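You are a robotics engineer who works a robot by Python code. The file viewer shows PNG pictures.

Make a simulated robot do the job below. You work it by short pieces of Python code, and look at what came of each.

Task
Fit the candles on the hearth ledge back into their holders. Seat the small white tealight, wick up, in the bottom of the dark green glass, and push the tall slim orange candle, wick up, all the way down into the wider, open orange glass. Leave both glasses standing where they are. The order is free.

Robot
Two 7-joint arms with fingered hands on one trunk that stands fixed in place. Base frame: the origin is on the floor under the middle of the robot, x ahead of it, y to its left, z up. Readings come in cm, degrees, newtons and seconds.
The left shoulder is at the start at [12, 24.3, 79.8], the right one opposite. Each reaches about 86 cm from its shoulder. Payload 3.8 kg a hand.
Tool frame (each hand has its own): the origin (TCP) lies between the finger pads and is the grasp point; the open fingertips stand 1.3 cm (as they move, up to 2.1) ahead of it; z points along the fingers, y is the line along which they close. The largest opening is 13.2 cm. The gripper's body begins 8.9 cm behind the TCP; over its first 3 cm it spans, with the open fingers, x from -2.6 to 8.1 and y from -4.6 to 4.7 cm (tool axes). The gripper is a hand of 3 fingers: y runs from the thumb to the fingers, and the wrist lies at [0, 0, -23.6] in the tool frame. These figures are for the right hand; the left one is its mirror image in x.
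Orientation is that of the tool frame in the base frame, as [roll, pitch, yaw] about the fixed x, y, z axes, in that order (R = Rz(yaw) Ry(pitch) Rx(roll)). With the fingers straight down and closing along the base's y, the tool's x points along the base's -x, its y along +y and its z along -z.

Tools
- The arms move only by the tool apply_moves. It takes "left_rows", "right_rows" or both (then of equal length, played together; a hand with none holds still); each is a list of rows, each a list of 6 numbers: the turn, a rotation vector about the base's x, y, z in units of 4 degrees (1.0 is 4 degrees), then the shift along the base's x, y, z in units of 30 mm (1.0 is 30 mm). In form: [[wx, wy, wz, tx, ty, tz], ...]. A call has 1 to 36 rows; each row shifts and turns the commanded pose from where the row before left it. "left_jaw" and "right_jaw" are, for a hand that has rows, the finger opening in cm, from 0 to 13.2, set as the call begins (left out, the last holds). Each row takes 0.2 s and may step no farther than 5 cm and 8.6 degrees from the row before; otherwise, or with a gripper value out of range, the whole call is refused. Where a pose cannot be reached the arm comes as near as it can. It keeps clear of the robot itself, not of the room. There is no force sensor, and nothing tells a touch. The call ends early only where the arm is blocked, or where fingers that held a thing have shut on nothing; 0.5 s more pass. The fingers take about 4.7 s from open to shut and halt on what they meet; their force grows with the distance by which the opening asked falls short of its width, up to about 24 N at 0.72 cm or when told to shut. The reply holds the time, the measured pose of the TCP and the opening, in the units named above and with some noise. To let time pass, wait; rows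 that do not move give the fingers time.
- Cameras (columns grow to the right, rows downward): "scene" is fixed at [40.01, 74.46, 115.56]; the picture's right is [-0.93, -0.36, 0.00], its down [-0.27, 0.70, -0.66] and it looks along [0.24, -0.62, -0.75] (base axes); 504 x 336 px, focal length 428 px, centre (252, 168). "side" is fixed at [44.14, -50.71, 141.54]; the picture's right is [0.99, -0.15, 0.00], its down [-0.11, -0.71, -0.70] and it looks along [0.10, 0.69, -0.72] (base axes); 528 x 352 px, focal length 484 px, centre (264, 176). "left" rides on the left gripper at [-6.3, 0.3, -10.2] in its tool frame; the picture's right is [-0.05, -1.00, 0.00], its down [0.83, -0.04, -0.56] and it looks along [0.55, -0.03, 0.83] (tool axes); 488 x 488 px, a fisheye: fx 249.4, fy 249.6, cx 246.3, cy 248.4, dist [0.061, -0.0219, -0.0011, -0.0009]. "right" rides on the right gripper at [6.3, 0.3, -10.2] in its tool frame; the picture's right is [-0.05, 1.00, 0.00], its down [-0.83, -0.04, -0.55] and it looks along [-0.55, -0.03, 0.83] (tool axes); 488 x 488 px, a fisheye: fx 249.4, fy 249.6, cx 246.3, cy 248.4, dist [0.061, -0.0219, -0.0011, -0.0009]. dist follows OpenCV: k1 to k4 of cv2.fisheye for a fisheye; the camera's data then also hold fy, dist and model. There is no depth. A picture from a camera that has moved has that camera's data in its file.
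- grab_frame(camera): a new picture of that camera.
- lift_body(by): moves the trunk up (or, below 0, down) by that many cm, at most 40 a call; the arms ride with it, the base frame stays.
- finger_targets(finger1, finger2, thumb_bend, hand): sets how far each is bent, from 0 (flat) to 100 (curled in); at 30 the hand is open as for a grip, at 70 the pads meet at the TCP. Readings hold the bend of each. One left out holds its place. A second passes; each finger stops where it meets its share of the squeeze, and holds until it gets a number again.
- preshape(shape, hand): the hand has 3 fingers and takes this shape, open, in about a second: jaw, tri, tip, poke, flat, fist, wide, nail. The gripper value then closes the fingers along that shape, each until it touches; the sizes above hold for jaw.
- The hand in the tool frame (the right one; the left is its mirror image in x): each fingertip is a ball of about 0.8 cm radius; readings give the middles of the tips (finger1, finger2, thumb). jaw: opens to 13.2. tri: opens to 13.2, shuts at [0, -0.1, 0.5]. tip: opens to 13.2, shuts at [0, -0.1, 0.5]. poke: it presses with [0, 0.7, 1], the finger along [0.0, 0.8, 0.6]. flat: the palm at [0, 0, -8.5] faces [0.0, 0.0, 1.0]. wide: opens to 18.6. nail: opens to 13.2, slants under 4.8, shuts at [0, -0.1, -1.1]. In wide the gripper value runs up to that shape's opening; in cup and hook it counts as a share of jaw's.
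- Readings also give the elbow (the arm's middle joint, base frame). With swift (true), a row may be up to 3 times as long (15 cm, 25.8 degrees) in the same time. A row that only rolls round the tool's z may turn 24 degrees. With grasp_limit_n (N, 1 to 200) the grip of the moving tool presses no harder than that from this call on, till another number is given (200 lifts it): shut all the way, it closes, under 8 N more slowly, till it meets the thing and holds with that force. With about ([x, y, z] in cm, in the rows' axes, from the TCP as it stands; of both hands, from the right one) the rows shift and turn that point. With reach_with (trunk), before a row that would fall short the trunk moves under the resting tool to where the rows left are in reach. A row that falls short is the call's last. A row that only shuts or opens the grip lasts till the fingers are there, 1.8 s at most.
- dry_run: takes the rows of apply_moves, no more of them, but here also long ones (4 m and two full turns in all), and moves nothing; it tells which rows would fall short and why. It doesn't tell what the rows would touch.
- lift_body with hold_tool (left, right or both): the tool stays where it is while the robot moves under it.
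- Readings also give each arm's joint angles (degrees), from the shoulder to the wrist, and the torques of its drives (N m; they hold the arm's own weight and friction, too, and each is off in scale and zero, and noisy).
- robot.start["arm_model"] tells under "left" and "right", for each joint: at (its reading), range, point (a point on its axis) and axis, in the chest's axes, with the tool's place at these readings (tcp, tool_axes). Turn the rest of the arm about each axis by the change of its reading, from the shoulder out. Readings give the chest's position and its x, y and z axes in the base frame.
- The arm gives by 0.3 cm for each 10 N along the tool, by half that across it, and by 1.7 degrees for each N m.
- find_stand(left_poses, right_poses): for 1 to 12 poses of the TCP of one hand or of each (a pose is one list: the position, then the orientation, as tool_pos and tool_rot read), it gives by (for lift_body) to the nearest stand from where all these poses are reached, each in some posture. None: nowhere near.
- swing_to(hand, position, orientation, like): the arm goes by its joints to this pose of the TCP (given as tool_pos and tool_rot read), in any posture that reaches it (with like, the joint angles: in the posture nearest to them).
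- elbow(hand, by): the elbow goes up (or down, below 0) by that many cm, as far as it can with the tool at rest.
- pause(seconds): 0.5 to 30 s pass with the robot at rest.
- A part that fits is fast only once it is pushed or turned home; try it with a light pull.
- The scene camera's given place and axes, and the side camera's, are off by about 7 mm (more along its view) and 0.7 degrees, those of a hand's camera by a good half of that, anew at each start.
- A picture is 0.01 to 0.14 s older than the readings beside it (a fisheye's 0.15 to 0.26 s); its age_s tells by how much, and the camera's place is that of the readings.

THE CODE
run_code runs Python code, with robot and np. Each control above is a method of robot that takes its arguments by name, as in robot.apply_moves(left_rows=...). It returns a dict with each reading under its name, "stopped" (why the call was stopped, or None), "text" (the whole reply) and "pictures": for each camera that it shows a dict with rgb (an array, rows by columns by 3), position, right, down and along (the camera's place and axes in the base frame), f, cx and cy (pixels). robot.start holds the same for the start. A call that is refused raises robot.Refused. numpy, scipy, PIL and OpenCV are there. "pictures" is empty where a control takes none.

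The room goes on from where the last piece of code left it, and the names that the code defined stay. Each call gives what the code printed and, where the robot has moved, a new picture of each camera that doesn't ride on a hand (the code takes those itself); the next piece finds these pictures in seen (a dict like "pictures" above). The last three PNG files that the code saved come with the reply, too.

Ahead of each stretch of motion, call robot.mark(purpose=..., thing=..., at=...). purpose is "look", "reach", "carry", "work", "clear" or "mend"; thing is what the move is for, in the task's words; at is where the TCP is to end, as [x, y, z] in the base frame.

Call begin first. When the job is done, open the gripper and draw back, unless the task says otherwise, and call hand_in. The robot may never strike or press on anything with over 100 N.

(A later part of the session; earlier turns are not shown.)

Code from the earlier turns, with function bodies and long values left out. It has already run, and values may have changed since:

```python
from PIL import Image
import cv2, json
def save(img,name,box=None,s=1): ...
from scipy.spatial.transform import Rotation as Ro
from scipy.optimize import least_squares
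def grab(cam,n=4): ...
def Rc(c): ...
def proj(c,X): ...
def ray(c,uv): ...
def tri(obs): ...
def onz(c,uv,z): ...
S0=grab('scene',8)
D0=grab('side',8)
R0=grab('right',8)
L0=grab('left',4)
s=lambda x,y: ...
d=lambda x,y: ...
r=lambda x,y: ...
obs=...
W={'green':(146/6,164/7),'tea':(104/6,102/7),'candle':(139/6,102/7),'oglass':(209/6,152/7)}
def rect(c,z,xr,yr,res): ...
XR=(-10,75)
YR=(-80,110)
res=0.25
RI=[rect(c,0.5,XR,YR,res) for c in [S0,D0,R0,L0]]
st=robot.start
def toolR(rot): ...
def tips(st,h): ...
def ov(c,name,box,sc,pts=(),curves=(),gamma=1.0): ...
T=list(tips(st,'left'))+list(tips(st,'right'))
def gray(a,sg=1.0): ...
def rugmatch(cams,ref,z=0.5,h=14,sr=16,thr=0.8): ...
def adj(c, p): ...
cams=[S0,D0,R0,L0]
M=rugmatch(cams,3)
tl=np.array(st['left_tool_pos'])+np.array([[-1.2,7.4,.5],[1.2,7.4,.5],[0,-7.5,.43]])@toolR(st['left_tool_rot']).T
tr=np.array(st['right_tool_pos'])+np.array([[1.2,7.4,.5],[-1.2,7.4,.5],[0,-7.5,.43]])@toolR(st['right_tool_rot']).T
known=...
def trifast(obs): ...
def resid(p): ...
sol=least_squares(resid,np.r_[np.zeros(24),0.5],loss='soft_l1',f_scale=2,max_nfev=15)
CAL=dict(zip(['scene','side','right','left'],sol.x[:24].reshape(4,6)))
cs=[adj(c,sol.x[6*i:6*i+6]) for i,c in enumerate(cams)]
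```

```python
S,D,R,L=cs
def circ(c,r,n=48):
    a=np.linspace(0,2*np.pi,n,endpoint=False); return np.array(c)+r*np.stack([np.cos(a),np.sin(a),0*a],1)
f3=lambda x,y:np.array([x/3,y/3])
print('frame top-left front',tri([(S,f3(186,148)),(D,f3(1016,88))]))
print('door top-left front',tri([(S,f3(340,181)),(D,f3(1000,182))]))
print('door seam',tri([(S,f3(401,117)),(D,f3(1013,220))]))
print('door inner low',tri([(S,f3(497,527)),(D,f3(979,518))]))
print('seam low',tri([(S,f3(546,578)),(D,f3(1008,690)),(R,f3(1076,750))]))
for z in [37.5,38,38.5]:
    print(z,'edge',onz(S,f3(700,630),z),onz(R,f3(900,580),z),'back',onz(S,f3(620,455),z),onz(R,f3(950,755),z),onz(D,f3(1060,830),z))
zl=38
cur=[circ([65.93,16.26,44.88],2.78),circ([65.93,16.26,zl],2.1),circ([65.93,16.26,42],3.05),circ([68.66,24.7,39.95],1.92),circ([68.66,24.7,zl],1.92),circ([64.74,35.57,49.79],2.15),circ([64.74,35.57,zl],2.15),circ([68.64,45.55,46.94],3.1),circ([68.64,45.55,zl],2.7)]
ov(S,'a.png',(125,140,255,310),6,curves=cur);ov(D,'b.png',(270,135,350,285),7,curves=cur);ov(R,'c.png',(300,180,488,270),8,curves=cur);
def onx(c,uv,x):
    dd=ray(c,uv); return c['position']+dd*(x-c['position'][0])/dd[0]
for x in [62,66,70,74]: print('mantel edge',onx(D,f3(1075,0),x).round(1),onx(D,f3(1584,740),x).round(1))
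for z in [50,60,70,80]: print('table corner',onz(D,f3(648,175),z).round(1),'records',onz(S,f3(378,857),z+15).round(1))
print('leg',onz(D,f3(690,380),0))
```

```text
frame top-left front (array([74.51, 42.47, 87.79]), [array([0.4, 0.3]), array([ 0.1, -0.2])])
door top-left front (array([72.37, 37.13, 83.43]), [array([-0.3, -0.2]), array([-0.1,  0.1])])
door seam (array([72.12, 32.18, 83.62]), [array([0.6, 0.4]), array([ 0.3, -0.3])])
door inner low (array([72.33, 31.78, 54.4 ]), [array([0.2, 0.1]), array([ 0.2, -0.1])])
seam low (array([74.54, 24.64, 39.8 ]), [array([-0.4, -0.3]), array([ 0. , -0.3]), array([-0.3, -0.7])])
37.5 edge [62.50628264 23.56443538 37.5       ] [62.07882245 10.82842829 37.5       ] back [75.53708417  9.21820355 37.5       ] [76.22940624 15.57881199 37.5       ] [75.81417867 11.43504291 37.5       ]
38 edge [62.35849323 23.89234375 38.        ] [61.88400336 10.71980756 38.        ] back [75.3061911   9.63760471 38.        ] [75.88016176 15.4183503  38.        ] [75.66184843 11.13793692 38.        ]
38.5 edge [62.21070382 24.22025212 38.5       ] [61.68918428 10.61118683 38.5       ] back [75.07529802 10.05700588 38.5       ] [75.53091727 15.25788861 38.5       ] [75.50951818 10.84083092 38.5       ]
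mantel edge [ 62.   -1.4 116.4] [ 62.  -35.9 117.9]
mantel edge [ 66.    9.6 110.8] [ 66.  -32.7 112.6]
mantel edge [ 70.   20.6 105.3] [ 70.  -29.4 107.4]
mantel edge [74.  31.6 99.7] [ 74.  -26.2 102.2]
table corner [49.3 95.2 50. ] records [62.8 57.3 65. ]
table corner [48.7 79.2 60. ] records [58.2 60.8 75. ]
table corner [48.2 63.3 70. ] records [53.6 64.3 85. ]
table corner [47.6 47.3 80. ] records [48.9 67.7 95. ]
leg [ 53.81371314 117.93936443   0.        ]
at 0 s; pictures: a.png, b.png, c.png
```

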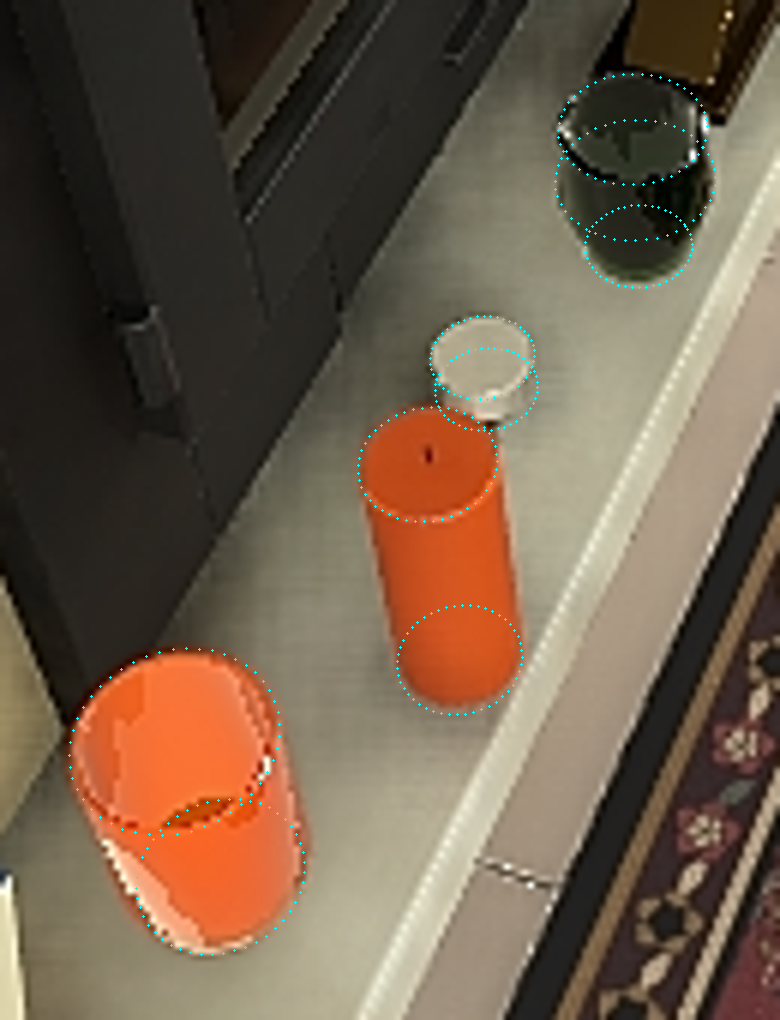

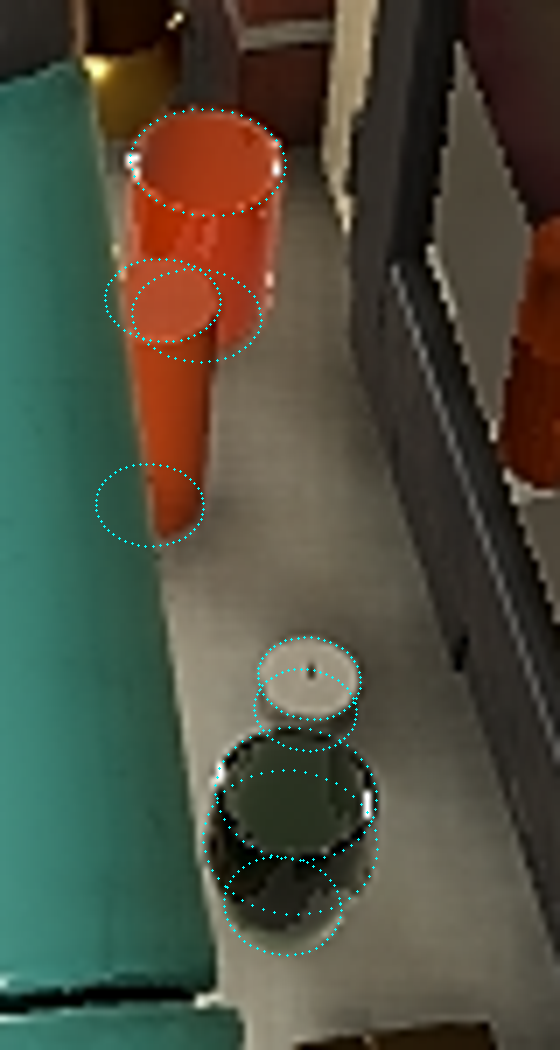

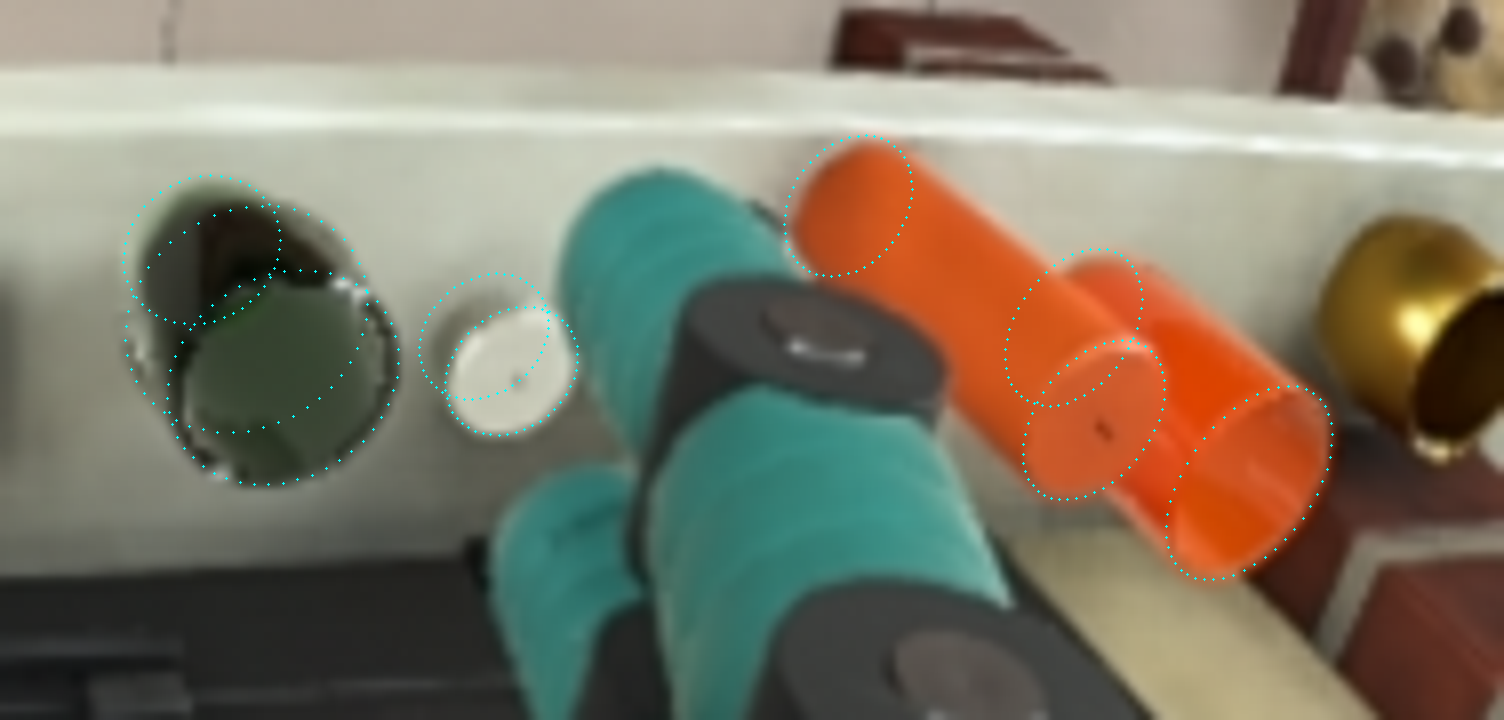

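```python
AM=st['arm_model']['left']
def fk(q,stt):
    C=np.array(stt['chest axes']).T; c0=np.array(stt['chest position'])
    Rr=np.eye(3);t=np.zeros(3);pts=[]
    for i in range(7):
        p=np.array(AM['point'][i]);a=np.array(AM['axis'][i]);pts.append(Rr@p+t)
        Ri=Ro.from_rotvec(a/np.linalg.norm(a)*np.radians(q[i]-AM['at'][i])).as_matrix()
        t=t+Rr@(p-Ri@p);Rr=Rr@Ri
    return C@(Rr@AM['tcp']+t)+c0, C@Rr@np.array(AM['tool_axes']).T, np.array(pts)@C.T+c0
print(fk(st['left_joint angles'],st))
def Rt(tilt,yaw=0): return (Ro.from_euler('y',-tilt,degrees=True)*Ro.from_euler('xyz',[180,0,yaw],degrees=True))
print(Rt(12).as_matrix().round(2),Rt(12).as_euler('xyz',degrees=True))
def rows_from(poses):
    out=[]
    for (p0,r0),(p1,r1) in zip(poses[:-1],poses[1:]):
        out.append(list(np.degrees((r1*r0.inv()).as_rotvec())/4)+list((np.array(p1)-p0)/3))
    return [[float(x) for x in r_] for r_ in out]
def ease(n,a=0.25):
    t=(np.arange(n)+.5)/n; v=np.minimum(1,np.minimum(t,1-t)/a); return np.r_[0,np.cumsum(v)/v.sum()]
p0=np.array(st['left_tool_pos']);p1=np.array([63.0,35.6,57.0])
for y1 in (360,0):
    poses=[(p0+(p1-p0)*u,Rt(12*u,180+(y1-180)*u)) for u in ease(28,0.2)]
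    rw=rows_from(poses+[(np.array(x),Rt(12)) for x in [(64.7,35.6,48.7),(64.7,35.6,59),(68.6,45.5,59),(68.6,45.5,49),(66,40,56),(68.6,24.7,48),(68.6,24.7,40),(66,16.3,47)]])
    print(y1,robot.dry_run(left_rows=rw)['text'])
    q=np.array(st['left_joint angles']);lo,hi=np.array(AM['range']).T
    for i,(p,r_) in enumerate(poses):
        q0=np.clip(q,lo+.1,hi-.1)
        def f(q):
            a,b,_=fk(q,st); return np.r_[a-p,np.degrees((Ro.from_matrix(b)*r_.inv()).as_rotvec()),0.01*(q-q0)]
        q=least_squares(f,q0,bounds=(lo,hi)).x
        if i%7==0: print(q.round(0),fk(q,st)[2][3].round(0))
```

```text
(array([36.04825419, 35.72312419, 74.79043643]), array([[-1.00003444e+00, -2.53724102e-04,  7.46068243e-04],
       [-3.53179369e-04,  9.99999705e-01,  7.26642265e-04],
       [-7.46281386e-04,  7.26409425e-04, -1.00003420e+00]]), array([[11.532478  , 17.3298    , 80.2014    ],
       [11.95133286, 24.20979569, 79.88678387],
       [13.2540165 , 33.75988421, 80.71727268],
       [18.58004025, 55.57030996, 84.44157432],
       [25.34032071, 50.58248109, 89.81387357],
       [36.02933462, 35.70595209, 98.42255971],
       [36.03587584, 35.70994665, 92.9266075 ]]))
[[ 0.98 -0.    0.21]
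 [ 0.   -1.   -0.  ]
 [ 0.21  0.   -0.98]] [180. -12.   0.]
360 left hand would fall short: row 34, 35, 36 (row 34: joint 2 at its end (1 is at the shoulder); short by 4.8 cm and 0.0 degrees; another posture of the arm reaches the last pose; with reach_with the robot looks for a place from which the rows are in reach)
left fingertips at the last pose, as now bent (base frame): [[65.0, 9.1, 46.3], [67.3, 9.1, 46.8], [66.1, 24.0, 46.6]]
[ 15.  99.  67. 128. -61. 115. -36.] [19. 56. 84.]
[  9. 102.  61. 125. -70. 104.  -8.] [19. 55. 86.]
[  1. 112.  51. 115. -77.  84.  42.] [23. 53. 89.]
[-11. 127.  45. 100. -75.  63.  92.] [29. 49. 92.]
[-19. 136.  43.  89. -70.  53. 120.] [33. 46. 92.]
0 left hand would fall short: row 19, 20, 21, 22, 23, 24, 25, 26, 27, 28, 29, 30, 31, 32, 33, 34, 35, 36 (row 19: joint 7 at its end (1 is at the shoulder); short by 1.6 cm and 9.0 degrees; another posture of the arm reaches the last pose; with reach_with the robot looks for a place from which the rows are in reach)
left fingertips at the last pose, as now bent (base frame): [[65.0, 9.1, 46.3], [67.3, 9.1, 46.8], [66.1, 24.0, 46.7]]
[ 15.  99.  67. 128. -61. 115. -36.] [19. 56. 84.]
[ 13. 102.  58. 125. -70. 105. -75.] [20. 55. 86.]
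[   6.  113.   46.  115.  -77.   84. -138.] [23. 53. 90.]
[  -5.  131.   35.  119.  -90.   55. -172.] [29. 47. 94.]
[  -1.  147.   -0.  119. -126.   14. -172.] [32. 42. 98.]
at 0 s; pictures: scene, side
```

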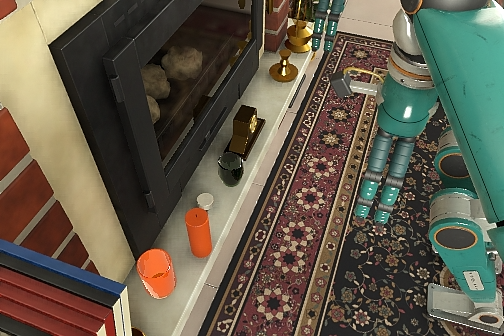

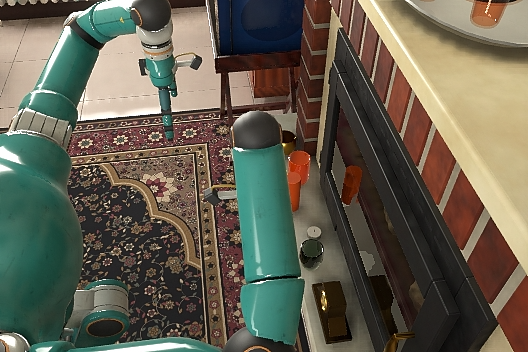

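```python
def ik(p,r_,q0,stt,w=0.01):
    q0=np.clip(q0,lo+.1,hi-.1)
    def f(q):
        a,b,_=fk(q,stt); return np.r_[a-p,np.degrees((Ro.from_matrix(b)*r_.inv()).as_rotvec()),w*(q-q0)]
    so=least_squares(f,q0,bounds=(lo,hi)); return so.x,np.abs(so.fun[:6]).max()
keys=[(64.7,35.6,48.7),(64.7,35.6,59),(68.6,45.5,59),(68.6,45.5,49),(66,40,56),(68.6,24.7,48),(68.6,24.7,40),(66,16.3,47)]
for q0 in ([70,55,10,85,-70,70,120],[60,45,20,85,-70,70,120]):
    q=np.array(q0,float)
    for k in [p1]+keys:
        q,e=ik(np.array(k),Rt(12),q,st); print(k,q.round(0),round(e,2),fk(q,st)[2][3].round(0))
def bez(P,u):
    P=[np.array(x,float) for x in P]
    while len(P)>1: P=[a+(b-a)*u for a,b in zip(P[:-1],P[1:])]
    return P[0]
for mid in [(40,35.6,57),(45,28,60),(38,28,56),(50,35,57),(42,42,57)]:
    poses=[(bez([p0,mid,p1],u),Rt(12*u,180+180*u)) for u in ease(28,0.2)]
    o=robot.dry_run(left_rows=rows_from(poses+[(np.array(x),Rt(12)) for x in keys]))
    print(mid,o['text'][:200])
print(o.keys())
```

```text
[63.  35.6 57. ] [  79.   74.  -19.   97. -111.   97.  122.] 0.01 [33. 49. 72.]
(64.7, 35.6, 48.7) [  76.   68.  -24.   90. -117.   88.  119.] 0.0 [33. 48. 69.]
(64.7, 35.6, 59) [  85.   72.  -21.   93. -111.   99.  120.] 0.0 [34. 48. 73.]
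(68.6, 45.5, 59) [  89.   74.  -21.   71. -112.   95.  100.] 0.01 [35. 48. 75.]
(68.6, 45.5, 49) [  81.   69.  -23.   68. -115.   84.   99.] 0.0 [34. 47. 70.]
(66, 40, 56) [  82.   73.  -20.   85. -112.   94.  112.] 0.01 [33. 49. 72.]
(68.6, 24.7, 48) [  88.   54.  -32.   84. -126.   92.  126.] 0.0 [39. 40. 67.]
(68.6, 24.7, 40) [  84.   50.  -35.   77. -130.   82.  124.] 0.0 [37. 39. 64.]
(66, 16.3, 47) [  89.   46.  -36.   89. -131.   96.  137.] 0.01 [40. 36. 65.]
[63.  35.6 57. ] [  77.   70.  -14.   97. -115.  101.  121.] 0.01 [33. 48. 70.]
(64.7, 35.6, 48.7) [  74.   65.  -18.   90. -121.   91.  117.] 0.0 [33. 47. 67.]
(64.7, 35.6, 59) [  83.   69.  -16.   93. -115.  103.  119.] 0.0 [35. 47. 71.]
(68.6, 45.5, 59) [  88.   71.  -16.   71. -116.   97.   99.] 0.01 [35. 48. 73.]
(68.6, 45.5, 49) [  79.   67.  -18.   68. -119.   86.   98.] 0.0 [34. 47. 69.]
(66, 40, 56) [  80.   70.  -15.   85. -115.   97.  111.] 0.01 [33. 48. 71.]
(68.6, 24.7, 48) [  86.   51.  -28.   83. -129.   94.  124.] 0.0 [38. 39. 65.]
(68.6, 24.7, 40) [  82.   47.  -31.   77. -133.   84.  122.] 0.0 [37. 38. 62.]
(66, 16.3, 47) [  88.   43.  -32.   89. -134.   98.  134.] 0.01 [39. 36. 63.]
(40, 35.6, 57) left hand would fall short: row 34, 35, 36 (row 34: joint 2 at its end (1 is at the shoulder); short by 4.8 cm and 0.0 degrees; another posture of the arm reaches the last pose; with reach_with the ro
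(45, 28, 60) left hand would fall short: row 34, 35, 36 (row 34: joint 2 at its end (1 is at the shoulder); short by 4.9 cm and 0.0 degrees; another posture of the arm reaches the last pose; with reach_with the ro
(38, 28, 56) left hand would fall short: row 34, 35, 36 (row 34: joint 2 at its end (1 is at the shoulder); short by 4.8 cm and 0.0 degrees; another posture of the arm reaches the last pose; with reach_with the ro
(50, 35, 57) left hand would fall short: row 34, 35, 36 (row 34: joint 2 at its end (1 is at the shoulder); short by 4.8 cm and 0.0 degrees; another posture of the arm reaches the last pose; with reach_with the ro
(42, 42, 57) left hand would fall short: row 34, 35, 36 (row 34: joint 2 at its end (1 is at the shoulder); short by 4.8 cm and 0.0 degrees; another posture of the arm reaches the last pose; with reach_with the ro
dict_keys(['stopped', 'text', 'left hand would fall short', 'left fingertips at the last pose, as now bent (base frame)', 'pictures'])
at 0 s; pictures: scene, side
```

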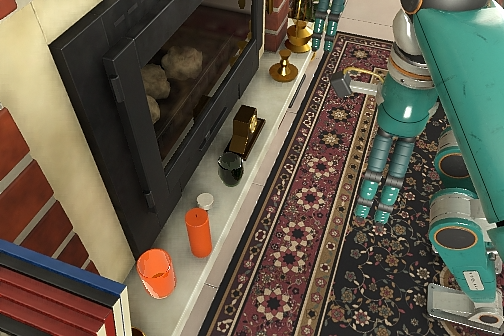

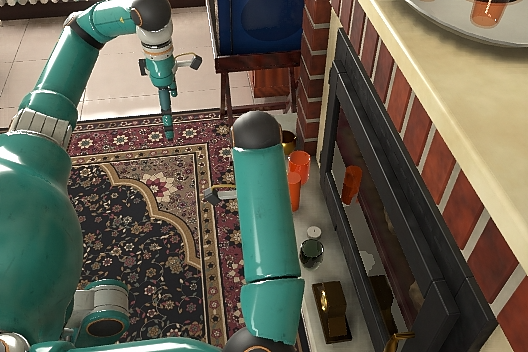

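```python
qs=np.array(st['left_joint angles'])
for pp in [(58,35.6,57),(61,35.6,57)]:
  for q0 in ([79,80,-25,100,-105,92,125],[70,70,-10,100,-115,100,125]):
    qe,e=ik(np.array(pp),Rt(12),np.array(q0,float),st); print(pp,qe.round(0),e)
    for u in np.linspace(0,1,9):
        a,b,pts=fk(qs+(qe-qs)*u,st); print('  ',a.round(1),b[:,2].round(2),'cam',(a+b@[-8,0,-10]).round(0),'wr',pts[5].round(0),'el',pts[3].round(0))
```

```text
(58, 35.6, 57) [  73.   85.  -21.  109. -102.   89.  130.] 0.005714984500620801
   [36.  35.7 74.8] [ 0.  0. -1.] cam [44. 36. 85.] wr [36. 36. 98.] el [19. 56. 84.]
   [38.9 36.  73. ] [ 0.03 -0.04 -1.  ] cam [46. 40. 83.] wr [38. 37. 97.] el [19. 56. 83.]
   [41.8 36.4 71.1] [ 0.06 -0.07 -1.  ] cam [46. 43. 81.] wr [40. 38. 95.] el [20. 56. 82.]
   [44.7 36.6 68.9] [ 0.08 -0.09 -0.99] cam [46. 45. 78.] wr [43. 39. 92.] el [21. 55. 80.]
   [47.5 36.7 66.6] [ 0.11 -0.1  -0.99] cam [46. 46. 76.] wr [45. 39. 90.] el [22. 55. 79.]
   [50.3 36.6 64.1] [ 0.13 -0.09 -0.99] cam [45. 45. 73.] wr [47. 39. 87.] el [24. 55. 78.]
   [53.  36.4 61.6] [ 0.16 -0.07 -0.99] cam [45. 42. 70.] wr [49. 38. 85.] el [25. 54. 77.]
   [55.5 36.  59.2] [ 0.18 -0.04 -0.98] cam [46. 39. 68.] wr [51. 37. 82.] el [27. 53. 77.]
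   [58.  35.6 57. ] [ 0.21  0.   -0.98] cam [48. 36. 65.] wr [53. 36. 80.] el [29. 52. 76.]
(58, 35.6, 57) [  67.   73.   -6.  108. -112.  102.  126.] 0.003676409643730949
   [36.  35.7 74.8] [ 0.  0. -1.] cam [44. 36. 85.] wr [36. 36. 98.] el [19. 56. 84.]
   [38.8 37.  73.2] [ 0.04 -0.04 -1.  ] cam [46. 41. 83.] wr [38. 38. 97.] el [19. 56. 82.]
   [41.5 38.1 71.2] [ 0.08 -0.06 -0.99] cam [46. 45. 81.] wr [40. 40. 95.] el [19. 56. 80.]
   [44.3 38.9 69. ] [ 0.11 -0.08 -0.99] cam [45. 47. 79.] wr [42. 41. 92.] el [20. 56. 78.]
   [47.  39.3 66.6] [ 0.13 -0.09 -0.99] cam [45. 48. 76.] wr [44. 41. 90.] el [21. 55. 76.]
   [49.7 39.1 64. ] [ 0.15 -0.08 -0.99] cam [44. 47. 73.] wr [46. 41. 87.] el [23. 54. 74.]
   [52.5 38.5 61.5] [ 0.17 -0.07 -0.98] cam [45. 44. 70.] wr [49. 40. 85.] el [25. 53. 72.]
   [55.3 37.3 59.1] [ 0.19 -0.04 -0.98] cam [46. 40. 67.] wr [51. 38. 82.] el [27. 52. 71.]
   [58.  35.6 57. ] [ 0.21  0.   -0.98] cam [48. 36. 65.] wr [53. 36. 80.] el [29. 51. 70.]
(61, 35.6, 57) [  79.   81.  -24.  102. -105.   91.  126.] 0.0009249598856655439
   [36.  35.7 74.8] [ 0.  0. -1.] cam [44. 36. 85.] wr [36. 36. 98.] el [19. 56. 84.]
   [39.2 36.3 73.2] [ 0.03 -0.05 -1.  ] cam [46. 40. 83.] wr [38. 38. 97.] el [19. 56. 83.]
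   [42.4 36.9 71.2] [ 0.07 -0.1  -0.99] cam [47. 44. 81.] wr [41. 39. 95.] el [20. 56. 81.]
   [45.7 37.3 69. ] [ 0.09 -0.12 -0.99] cam [47. 46. 78.] wr [43. 40. 92.] el [21. 55. 79.]
   [48.9 37.5 66.6] [ 0.12 -0.13 -0.98] cam [47. 47. 75.] wr [46. 41. 90.] el [23. 55. 78.]
   [52.  37.3 64. ] [ 0.14 -0.12 -0.98] cam [47. 45. 72.] wr [49. 40. 87.] el [24. 54. 77.]
   [55.1 36.9 61.5] [ 0.16 -0.1  -0.98] cam [47. 43. 70.] wr [51. 39. 85.] el [27. 53. 76.]
   [58.1 36.3 59.1] [ 0.18 -0.06 -0.98] cam [49. 39. 67.] wr [54. 38. 82.] el [29. 52. 75.]
   [61.  35.6 57. ] [ 0.21  0.   -0.98] cam [51. 36. 65.] wr [56. 36. 80.] el [31. 51. 75.]
(61, 35.6, 57) [  73.   71.  -10.  102. -114.  102.  123.] 0.0006281224010677988
   [36.  35.7 74.8] [ 0.  0. -1.] cam [44. 36. 85.] wr [36. 36. 98.] el [19. 56. 84.]
   [39.1 37.2 73.3] [ 0.05 -0.05 -1.  ] cam [46. 41. 83.] wr [38. 38. 97.] el [19. 56. 82.]
   [42.2 38.4 71.4] [ 0.09 -0.08 -0.99] cam [46. 45. 81.] wr [40. 40. 95.] el [19. 56. 80.]
   [45.3 39.4 69.2] [ 0.12 -0.11 -0.99] cam [46. 48. 78.] wr [42. 42. 92.] el [20. 55. 77.]
   [48.5 39.8 66.6] [ 0.15 -0.11 -0.98] cam [46. 49. 75.] wr [45. 43. 90.] el [22. 55. 75.]
   [51.6 39.6 64. ] [ 0.16 -0.11 -0.98] cam [46. 48. 72.] wr [48. 42. 87.] el [24. 54. 73.]
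   [54.7 38.8 61.3] [ 0.17 -0.09 -0.98] cam [47. 45. 70.] wr [51. 41. 85.] el [26. 53. 72.]
   [57.9 37.5 59. ] [ 0.19 -0.05 -0.98] cam [49. 41. 67.] wr [53. 39. 82.] el [29. 51. 71.]
   [61.  35.6 57. ] [ 0.21  0.   -0.98] cam [51. 36. 65.] wr [56. 36. 80.] el [31. 49. 70.]
at 0 s; pictures: none, as the robot has not moved
```

```python
pp=np.array([62.5,35.6,56.5])
qe,e=ik(pp,Rt(12),np.array([80,79,-24,98,-107,92,123.]),st)
robot.mark(purpose='reach',thing='tall slim orange candle',at=[64.7,35.6,48.7])
o=robot.swing_to(hand='left',position=[float(x) for x in pp],orientation=[180,-12,0],like=[float(x) for x in qe])
print(o['text']); st1=o
L1=grab('left',6);S1=grab('scene',6);D1=grab('side',6);R1=grab('right',4)
save(L1['rgb'],'a.png',None,3)
```

```text
clock: 3.9
left_tool_pos: [62.39, 35.54, 56.59]
left_tool_rot: [-179.8, -12.0, 0.2]
left_finger_gap: 13.2
left_shape: jaw
left_bend: [30.0, 30.0, 30.0]
left_fingertips: [[-1.16, 7.39, 0.45], [1.21, 7.44, 0.55], [-0.03, -7.5, 0.44]]
left_joint angles: [80.3, 77.4, -24.3, 98.5, -107.7, 92.8, 124.6]
left_joint torques: [12.54, 11.34, 7.09, 1.07, 0.0, -0.15, -0.16]
left_elbow: [32.11, 49.97, 73.61]
right_tool_pos: [50.62, 0.54, 72.66]
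right_tool_rot: [-180.0, 0.0, 179.9]
right_finger_gap: 13.19
right_shape: jaw
right_bend: [30.0, 30.0, 30.0]
right_fingertips: [[1.2, 7.42, 0.5], [-1.27, 7.3, 0.54], [-0.07, -7.46, 0.43]]
right_joint angles: [131.3, 38.9, -51.7, 97.2, 94.9, -115.2, -1.2]
right_joint torques: [14.47, 2.74, 5.55, -0.55, -0.15, 0.08, 0.0]
right_elbow: [47.27, -26.2, 83.39]
trunk travel left (down, up): [-11.5, 36.6]
chest position: [10.08, -0.06, 81.56]
chest axes: [[0.7244, 0.0, -0.6893], [0.0, 1.0, 0.0], [0.6893, 0.0, 0.7244]]
at 4 s; pictures: scene, side, a.png
```

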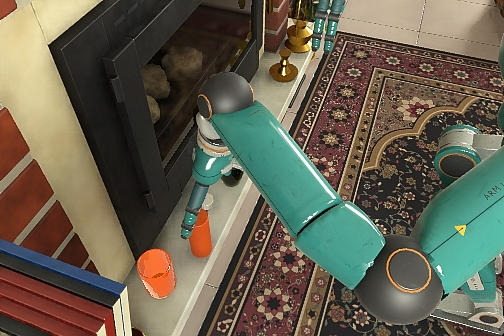

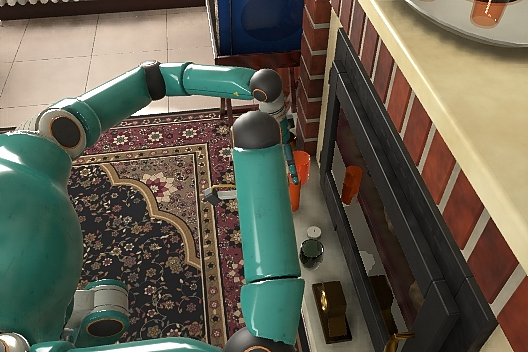

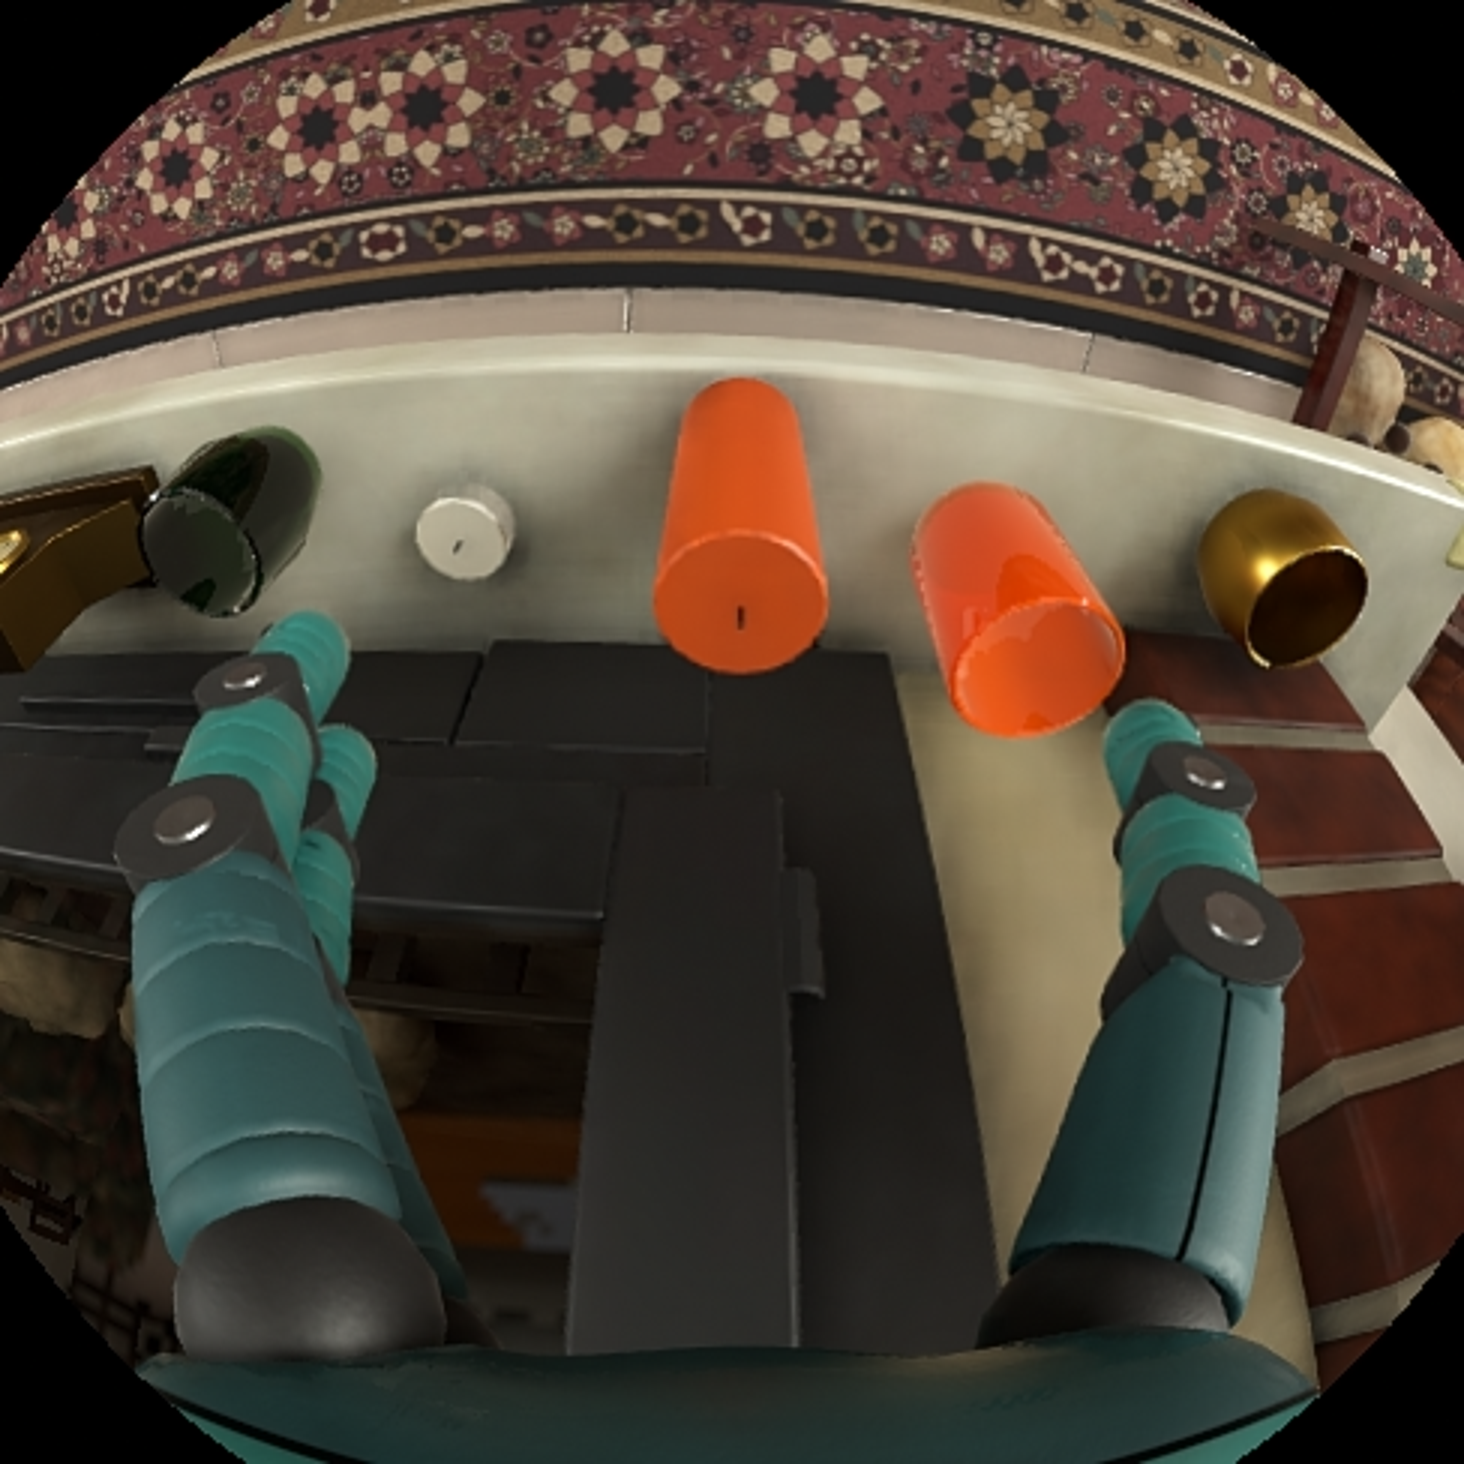

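```python
zl=38.35
def model(G=(65.93,16.26,44.88),T=(68.66,24.7,39.95),C=(64.74,35.57,49.79),O=(68.64,45.55,46.94),zl=38.35):
    return [circ(G,2.75),circ([*G[:2],zl],2.1),circ([*G[:2],42],3.0),circ(T,1.9),circ([*T[:2],zl],1.9),circ(C,2.12),circ([*C[:2],zl],2.12),circ(O,3.07),circ([*O[:2],zl],2.7)]
La=adj(L1,CAL['left'])
ov(La,'a.png',(35,125,195,275),8,tips(st1,'left'),model(),gamma=0.7);ov(La,'b.png',(205,115,420,275),7,tips(st1,'left'),model());
print(L1['position'],np.array(st1['left_tool_pos'])+toolR(st1['left_tool_rot'])@[-6.3,.3,-10.2])
for i in range(3):
    g=robot.grab_frame(camera='left'); print(g['pictures']['left']['position'],g['pictures']['left']['along'],g['text'])
ov(adj(S1,CAL['scene']),'c.png',(125,120,275,310),6,tips(st1,'left'),model());
```

```text
[54.3  35.2  65.19] [54.10842345 35.17548687 65.25617678]
[54.3  35.2  65.19] [ 0.7141  0.0337 -0.6992] taken
[54.3  35.2  65.19] [ 0.7141  0.0337 -0.6992] taken
[54.3  35.2  65.19] [ 0.7141  0.0337 -0.6992] taken
at 4 s; pictures: a.png, b.png, c.png
```

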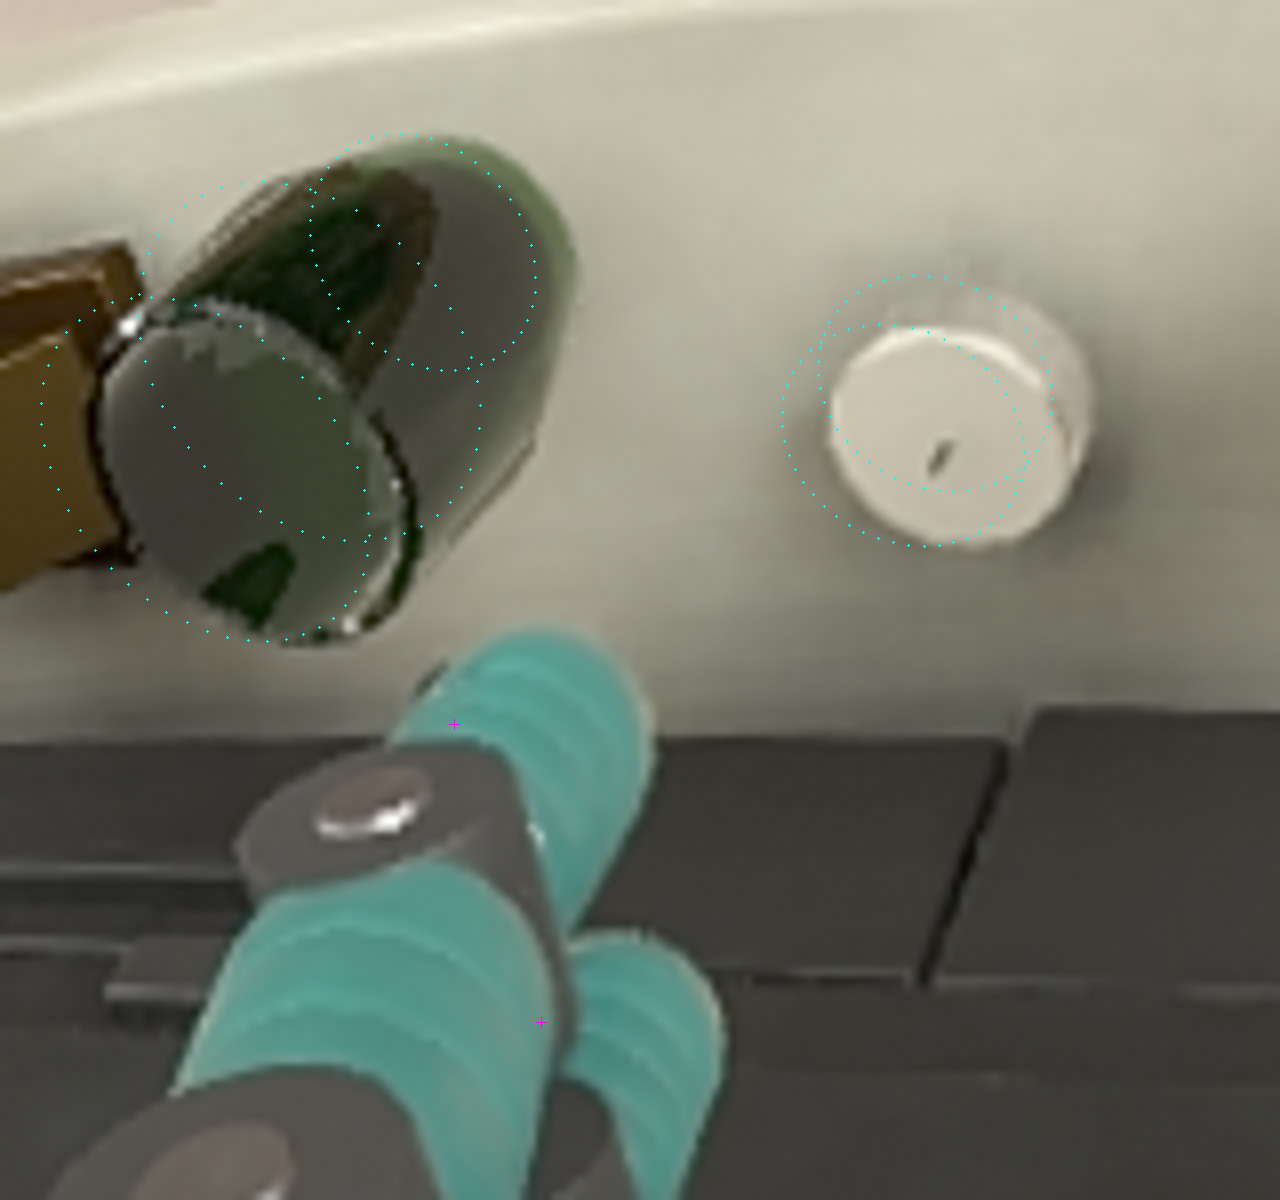

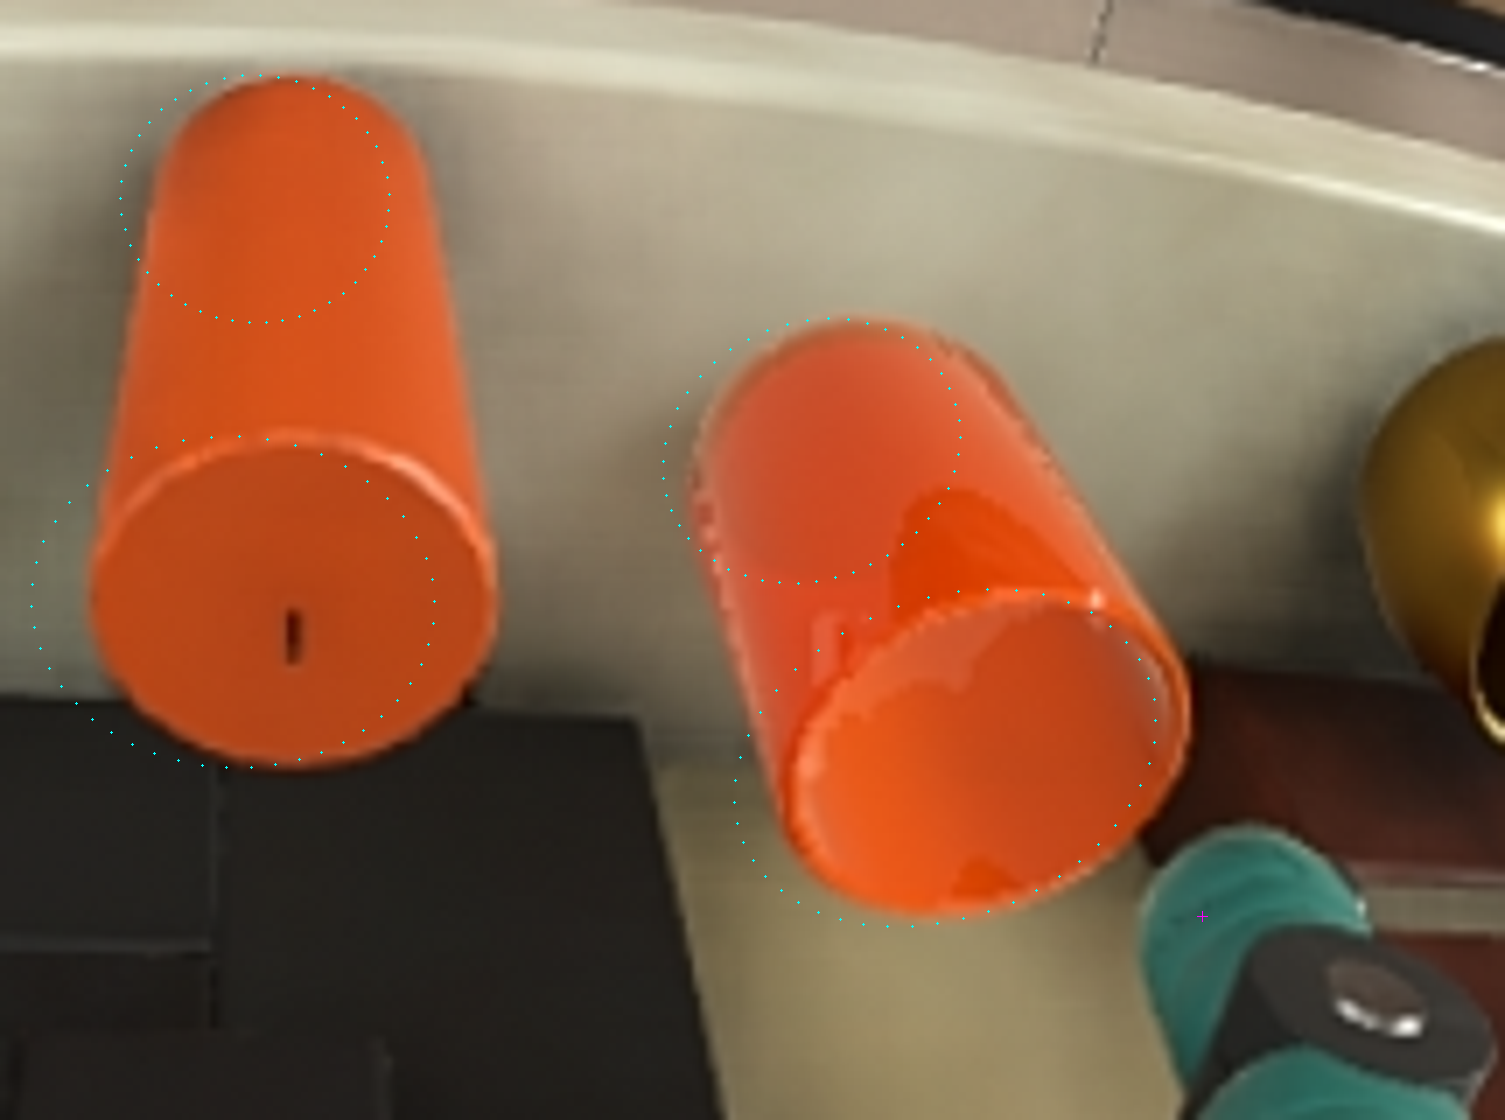

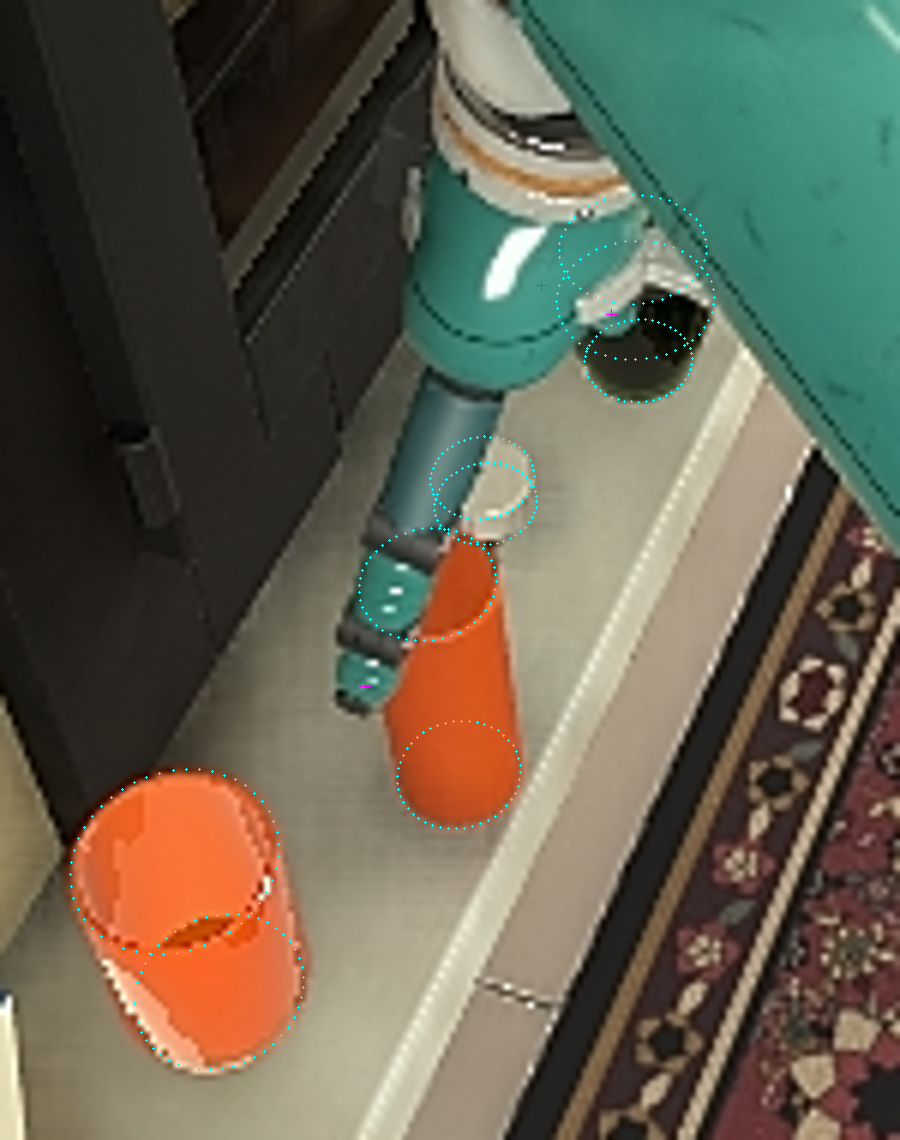

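```python
def px(box,sc,pts): return np.array(pts,float)/sc+box
V={'S0':('scene',S0),'D0':('side',D0),'R0':('right',R0),'L0':('left',L0),'L1':('left',L1),'S1':('scene',S1)}
names=['S1','D0','R0','L0','L1']
XR=(-10,75);YR=(-80,110)
M=[(X,{names[k]:uv for k,uv in o.items()}) for X,o in rugmatch([V[n][1] for n in names],3,z=1.0)]
print(len(M),[sum(k in o for X,o in M) for k in names])
EDG=[('L1','green',px((35,125),8,[(88,420),(100,360),(135,320),(200,298),(280,320),(350,380),(400,450),(422,530),(405,600),(360,638),(300,645),(105,490)])),
('L1','tea',px((35,125),8,[(828,420),(850,360),(930,325),(1010,345),(1062,410),(1072,470),(1040,530),(970,548),(890,520),(845,470)])),
('L1','candle',px((205,115),7,[(88,600),(120,515),(200,448),(295,428),(400,452),(470,520),(498,600),(470,690),(400,748),(295,772),(190,748),(120,690)])),
('L1','candle_b',px((205,115),7,[(160,170),(200,105),(290,72),(380,100),(425,165)])),
('L1','oglass',px((205,115),7,[(783,800),(815,705),(900,625),(1030,590),(1120,605),(1175,655),(1190,715),(1165,795),(1080,870),(950,915),(860,905),(800,855)]))]
# nominal hand camera in the tool frame
def camtool(c,stt,h):
    Rr=toolR(stt[h+'_tool_rot']); n=dict(c); n['position']=np.array([-6.3 if h=='left' else 6.3,.3,-10.2])
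    for k in ['right','down','along']: n[k]=c[k]@Rr
    return n
LT=camtool(L0,st,'left');RT=camtool(R0,st,'right');print(Rc(LT),Rc(camtool(L1,st1,'left')))
BALL=[('left',(-1.2,7.4,.5),px((35,125),8,[(470,658),(545,626),(620,660),(655,740)])),('left',(1.2,7.4,.5),px((35,125),8,[(575,940),(630,928),(695,960),(726,1030)])),('left',(0,-7.5,.43),px((205,115),7,[(1140,930),(1170,860),(1250,824),(1320,848)])),
('right',(1.2,7.4,.5),px((300,180),8,[(558,280),(585,205),(660,167),(730,190)])),('right',(-1.2,7.4,.5),px((300,180),8,[(490,560),(515,495),(585,464)]))]
def rays(c,uv):
    uv=np.atleast_2d(uv);x=(uv[:,0]-c['cx'])/c['f']; y=(uv[:,1]-c['cy'])/c.get('fy',c['f'])
    if c.get('model')=='fisheye':
        td=np.hypot(x,y); th=td.copy(); k=c['dist']
        for i in range(12): th=td/(1+k[0]*th**2+k[1]*th**4+k[2]*th**6+k[3]*th**8)
        v=np.stack([x/td*np.sin(th),y/td*np.sin(th),np.cos(th)],1)
    else: v=np.stack([x,y,1+0*x],1)
    v=v@Rc(c); return v/np.linalg.norm(v,axis=1,keepdims=True)
def onzs(c,uv,z):
    dd=rays(c,uv); return c['position']+dd*((z-c['position'][2])/dd[:,2])[:,None]
def circres(c,uv,C,rad):
    X=onzs(c,uv,C[2])-C; a=np.arctan2(X[:,1],X[:,0]); P_=lambda a:proj(c,C+rad*np.stack([np.cos(a),np.sin(a),0*a],1))
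    u=P_(a);t=P_(a+.01)-u;t/=np.linalg.norm(t,axis=1,keepdims=True); e=uv-u; return e[:,0]*t[:,1]-e[:,1]*t[:,0]
KN=[(['S0','D0'][k],X,uv) for k,X,uv in known]+[('S1',tips(st1,'left')[2],(125+362/6,120+686/6))]
CN=['scene','side','right','left'];ON=['green','tea','candle','oglass']
def unpack(p):
    cal=dict(zip(CN,p[:24].reshape(4,6))); hv=[n for n in V if V[n][0] in('left','right')]
    nz=dict(zip(hv,p[43:].reshape(-1,6)))
    cs={n:adj(c,cal[k]+nz.get(n,0)) for n,(k,c) in V.items()}
    return cal,cs,dict(zip(ON,p[27:43].reshape(4,4))),nz
def resid2(p):
    cal,cs,ob,nz=unpack(p); zf,zl,rb=p[24:27]; out=[]
    acc=np.zeros((len(M),3));cnt=np.zeros(len(M))
    for n,(ix,uv) in MI.items(): acc[ix]+=onzs(cs[n],uv,zf);cnt[ix]+=1
    acc/=cnt[:,None]
    for n,(ix,uv) in MI.items(): out.append((proj(cs[n],acc[ix])-uv).ravel()/0.7)
    for k,o in obs.items():
        for n,uv in zip(['S0','D0','R0'],o): out.append((proj(cs[n],ob[k][:3])[0]-uv)/0.5)
    for n,k,uv in EDG:
        C=ob[k.split('_')[0]].copy()
        if k.endswith('_b'): C[2]=zl
        out.append(circres(cs[n],uv,C[:3],C[3])/0.7)
    for n,X,uv in KN: out.append((proj(cs[n],X)[0]-uv)/1.0)
    for h,X,uv in BALL:
        c=adj(LT if h=='left' else RT,cal[h]); out.append((np.linalg.norm(np.cross(rays(c,uv),np.array(X)-c['position']),axis=1)-rb)/0.07)
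    for i in range(4):
        f=1 if i<2 else 0.55
        out+=[p[6*i:6*i+3]/(0.5*f),p[6*i+3:6*i+6]/(np.array([.5,.5,.8])*f)]
    for v in nz.values(): out+=[v[:3]/0.12,v[3:]/0.1]
    return np.concatenate(out)
def solve():
    global MI,CAL,CS,OB,zl,sol
    MI={n:(np.array([i for i,(X,o) in enumerate(M) if n in o]),np.array([o[n] for X,o in M if n in o])) for n in names}
    MI={n:v for n,v in MI.items() if len(v[0])}
    x0=np.r_[np.concatenate([CAL[k] for k in CN]),1,38.35,.8,65.93,16.26,44.88,2.75,68.66,24.7,39.95,1.9,64.74,35.57,49.79,2.12,68.64,45.55,46.94,3.07,np.zeros(6*sum(V[n][0] in('left','right') for n in V))]
    sol=least_squares(resid2,x0,loss='soft_l1',f_scale=2,max_nfev=30)
    CAL,CS,OB,nz=unpack(sol.x); zl=sol.x[25]
    np.set_printoptions(precision=2,suppress=True)
    print(CAL,OB,nz,sol.x[24:27],np.std(sol.fun),sep='\n')
solve()
def model():
    G,T,C,O=[OB[k] for k in ON]
    return [circ(G[:3],G[3]),circ([*G[:2],zl],2.1),circ([*G[:2],zl+3.6],3.0),circ(T[:3],T[3]),circ([*T[:2],zl],T[3]),circ(C[:3],C[3]),circ([*C[:2],zl],C[3]),circ(O[:3],O[3]),circ([*O[:2],zl],2.7)]
ov(CS['L1'],'a.png',(35,125,195,275),8,tips(st1,'left'),model(),gamma=0.7);ov(CS['L1'],'b.png',(205,115,420,275),7,tips(st1,'left'),model());
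```

```text
298 [93, 113, 265, 298, 69]
[[-0.0511 -0.9987 -0.001 ]
 [ 0.8297 -0.0419 -0.5567]
 [ 0.5558 -0.0294  0.8307]] [[-5.07471744e-02 -9.98689007e-01 -2.46421104e-04]
 [ 8.31524386e-01 -4.20972794e-02 -5.53981755e-01]
 [ 5.53234156e-01 -2.83012630e-02  8.32517956e-01]]
{'scene': array([-0.39,  0.89,  0.53,  0.23,  0.2 , -0.91]), 'side': array([-0.02, -0.07,  0.08, -0.13, -0.1 ,  0.69]), 'right': array([ 0.19,  0.25,  0.08, -0.02, -0.09, -0.62]), 'left': array([ 0.12, -0.16,  0.42,  0.05, -0.28, -0.03])}
{'green': array([65.89, 16.37, 44.78,  2.75]), 'tea': array([68.62, 24.79, 39.84,  1.91]), 'candle': array([64.7 , 35.65, 49.77,  2.19]), 'oglass': array([68.63, 45.65, 46.88,  3.02])}
{'R0': array([-0.  ,  0.06,  0.04,  0.06,  0.15, -0.02]), 'L0': array([-0.01,  0.11, -0.13,  0.21, -0.01,  0.1 ]), 'L1': array([ 0.03, -0.08,  0.13, -0.05, -0.02, -0.06])}
[ 0.96 38.25  0.73]
0.30638494789807375
at 4 s; pictures: a.png, b.png
```

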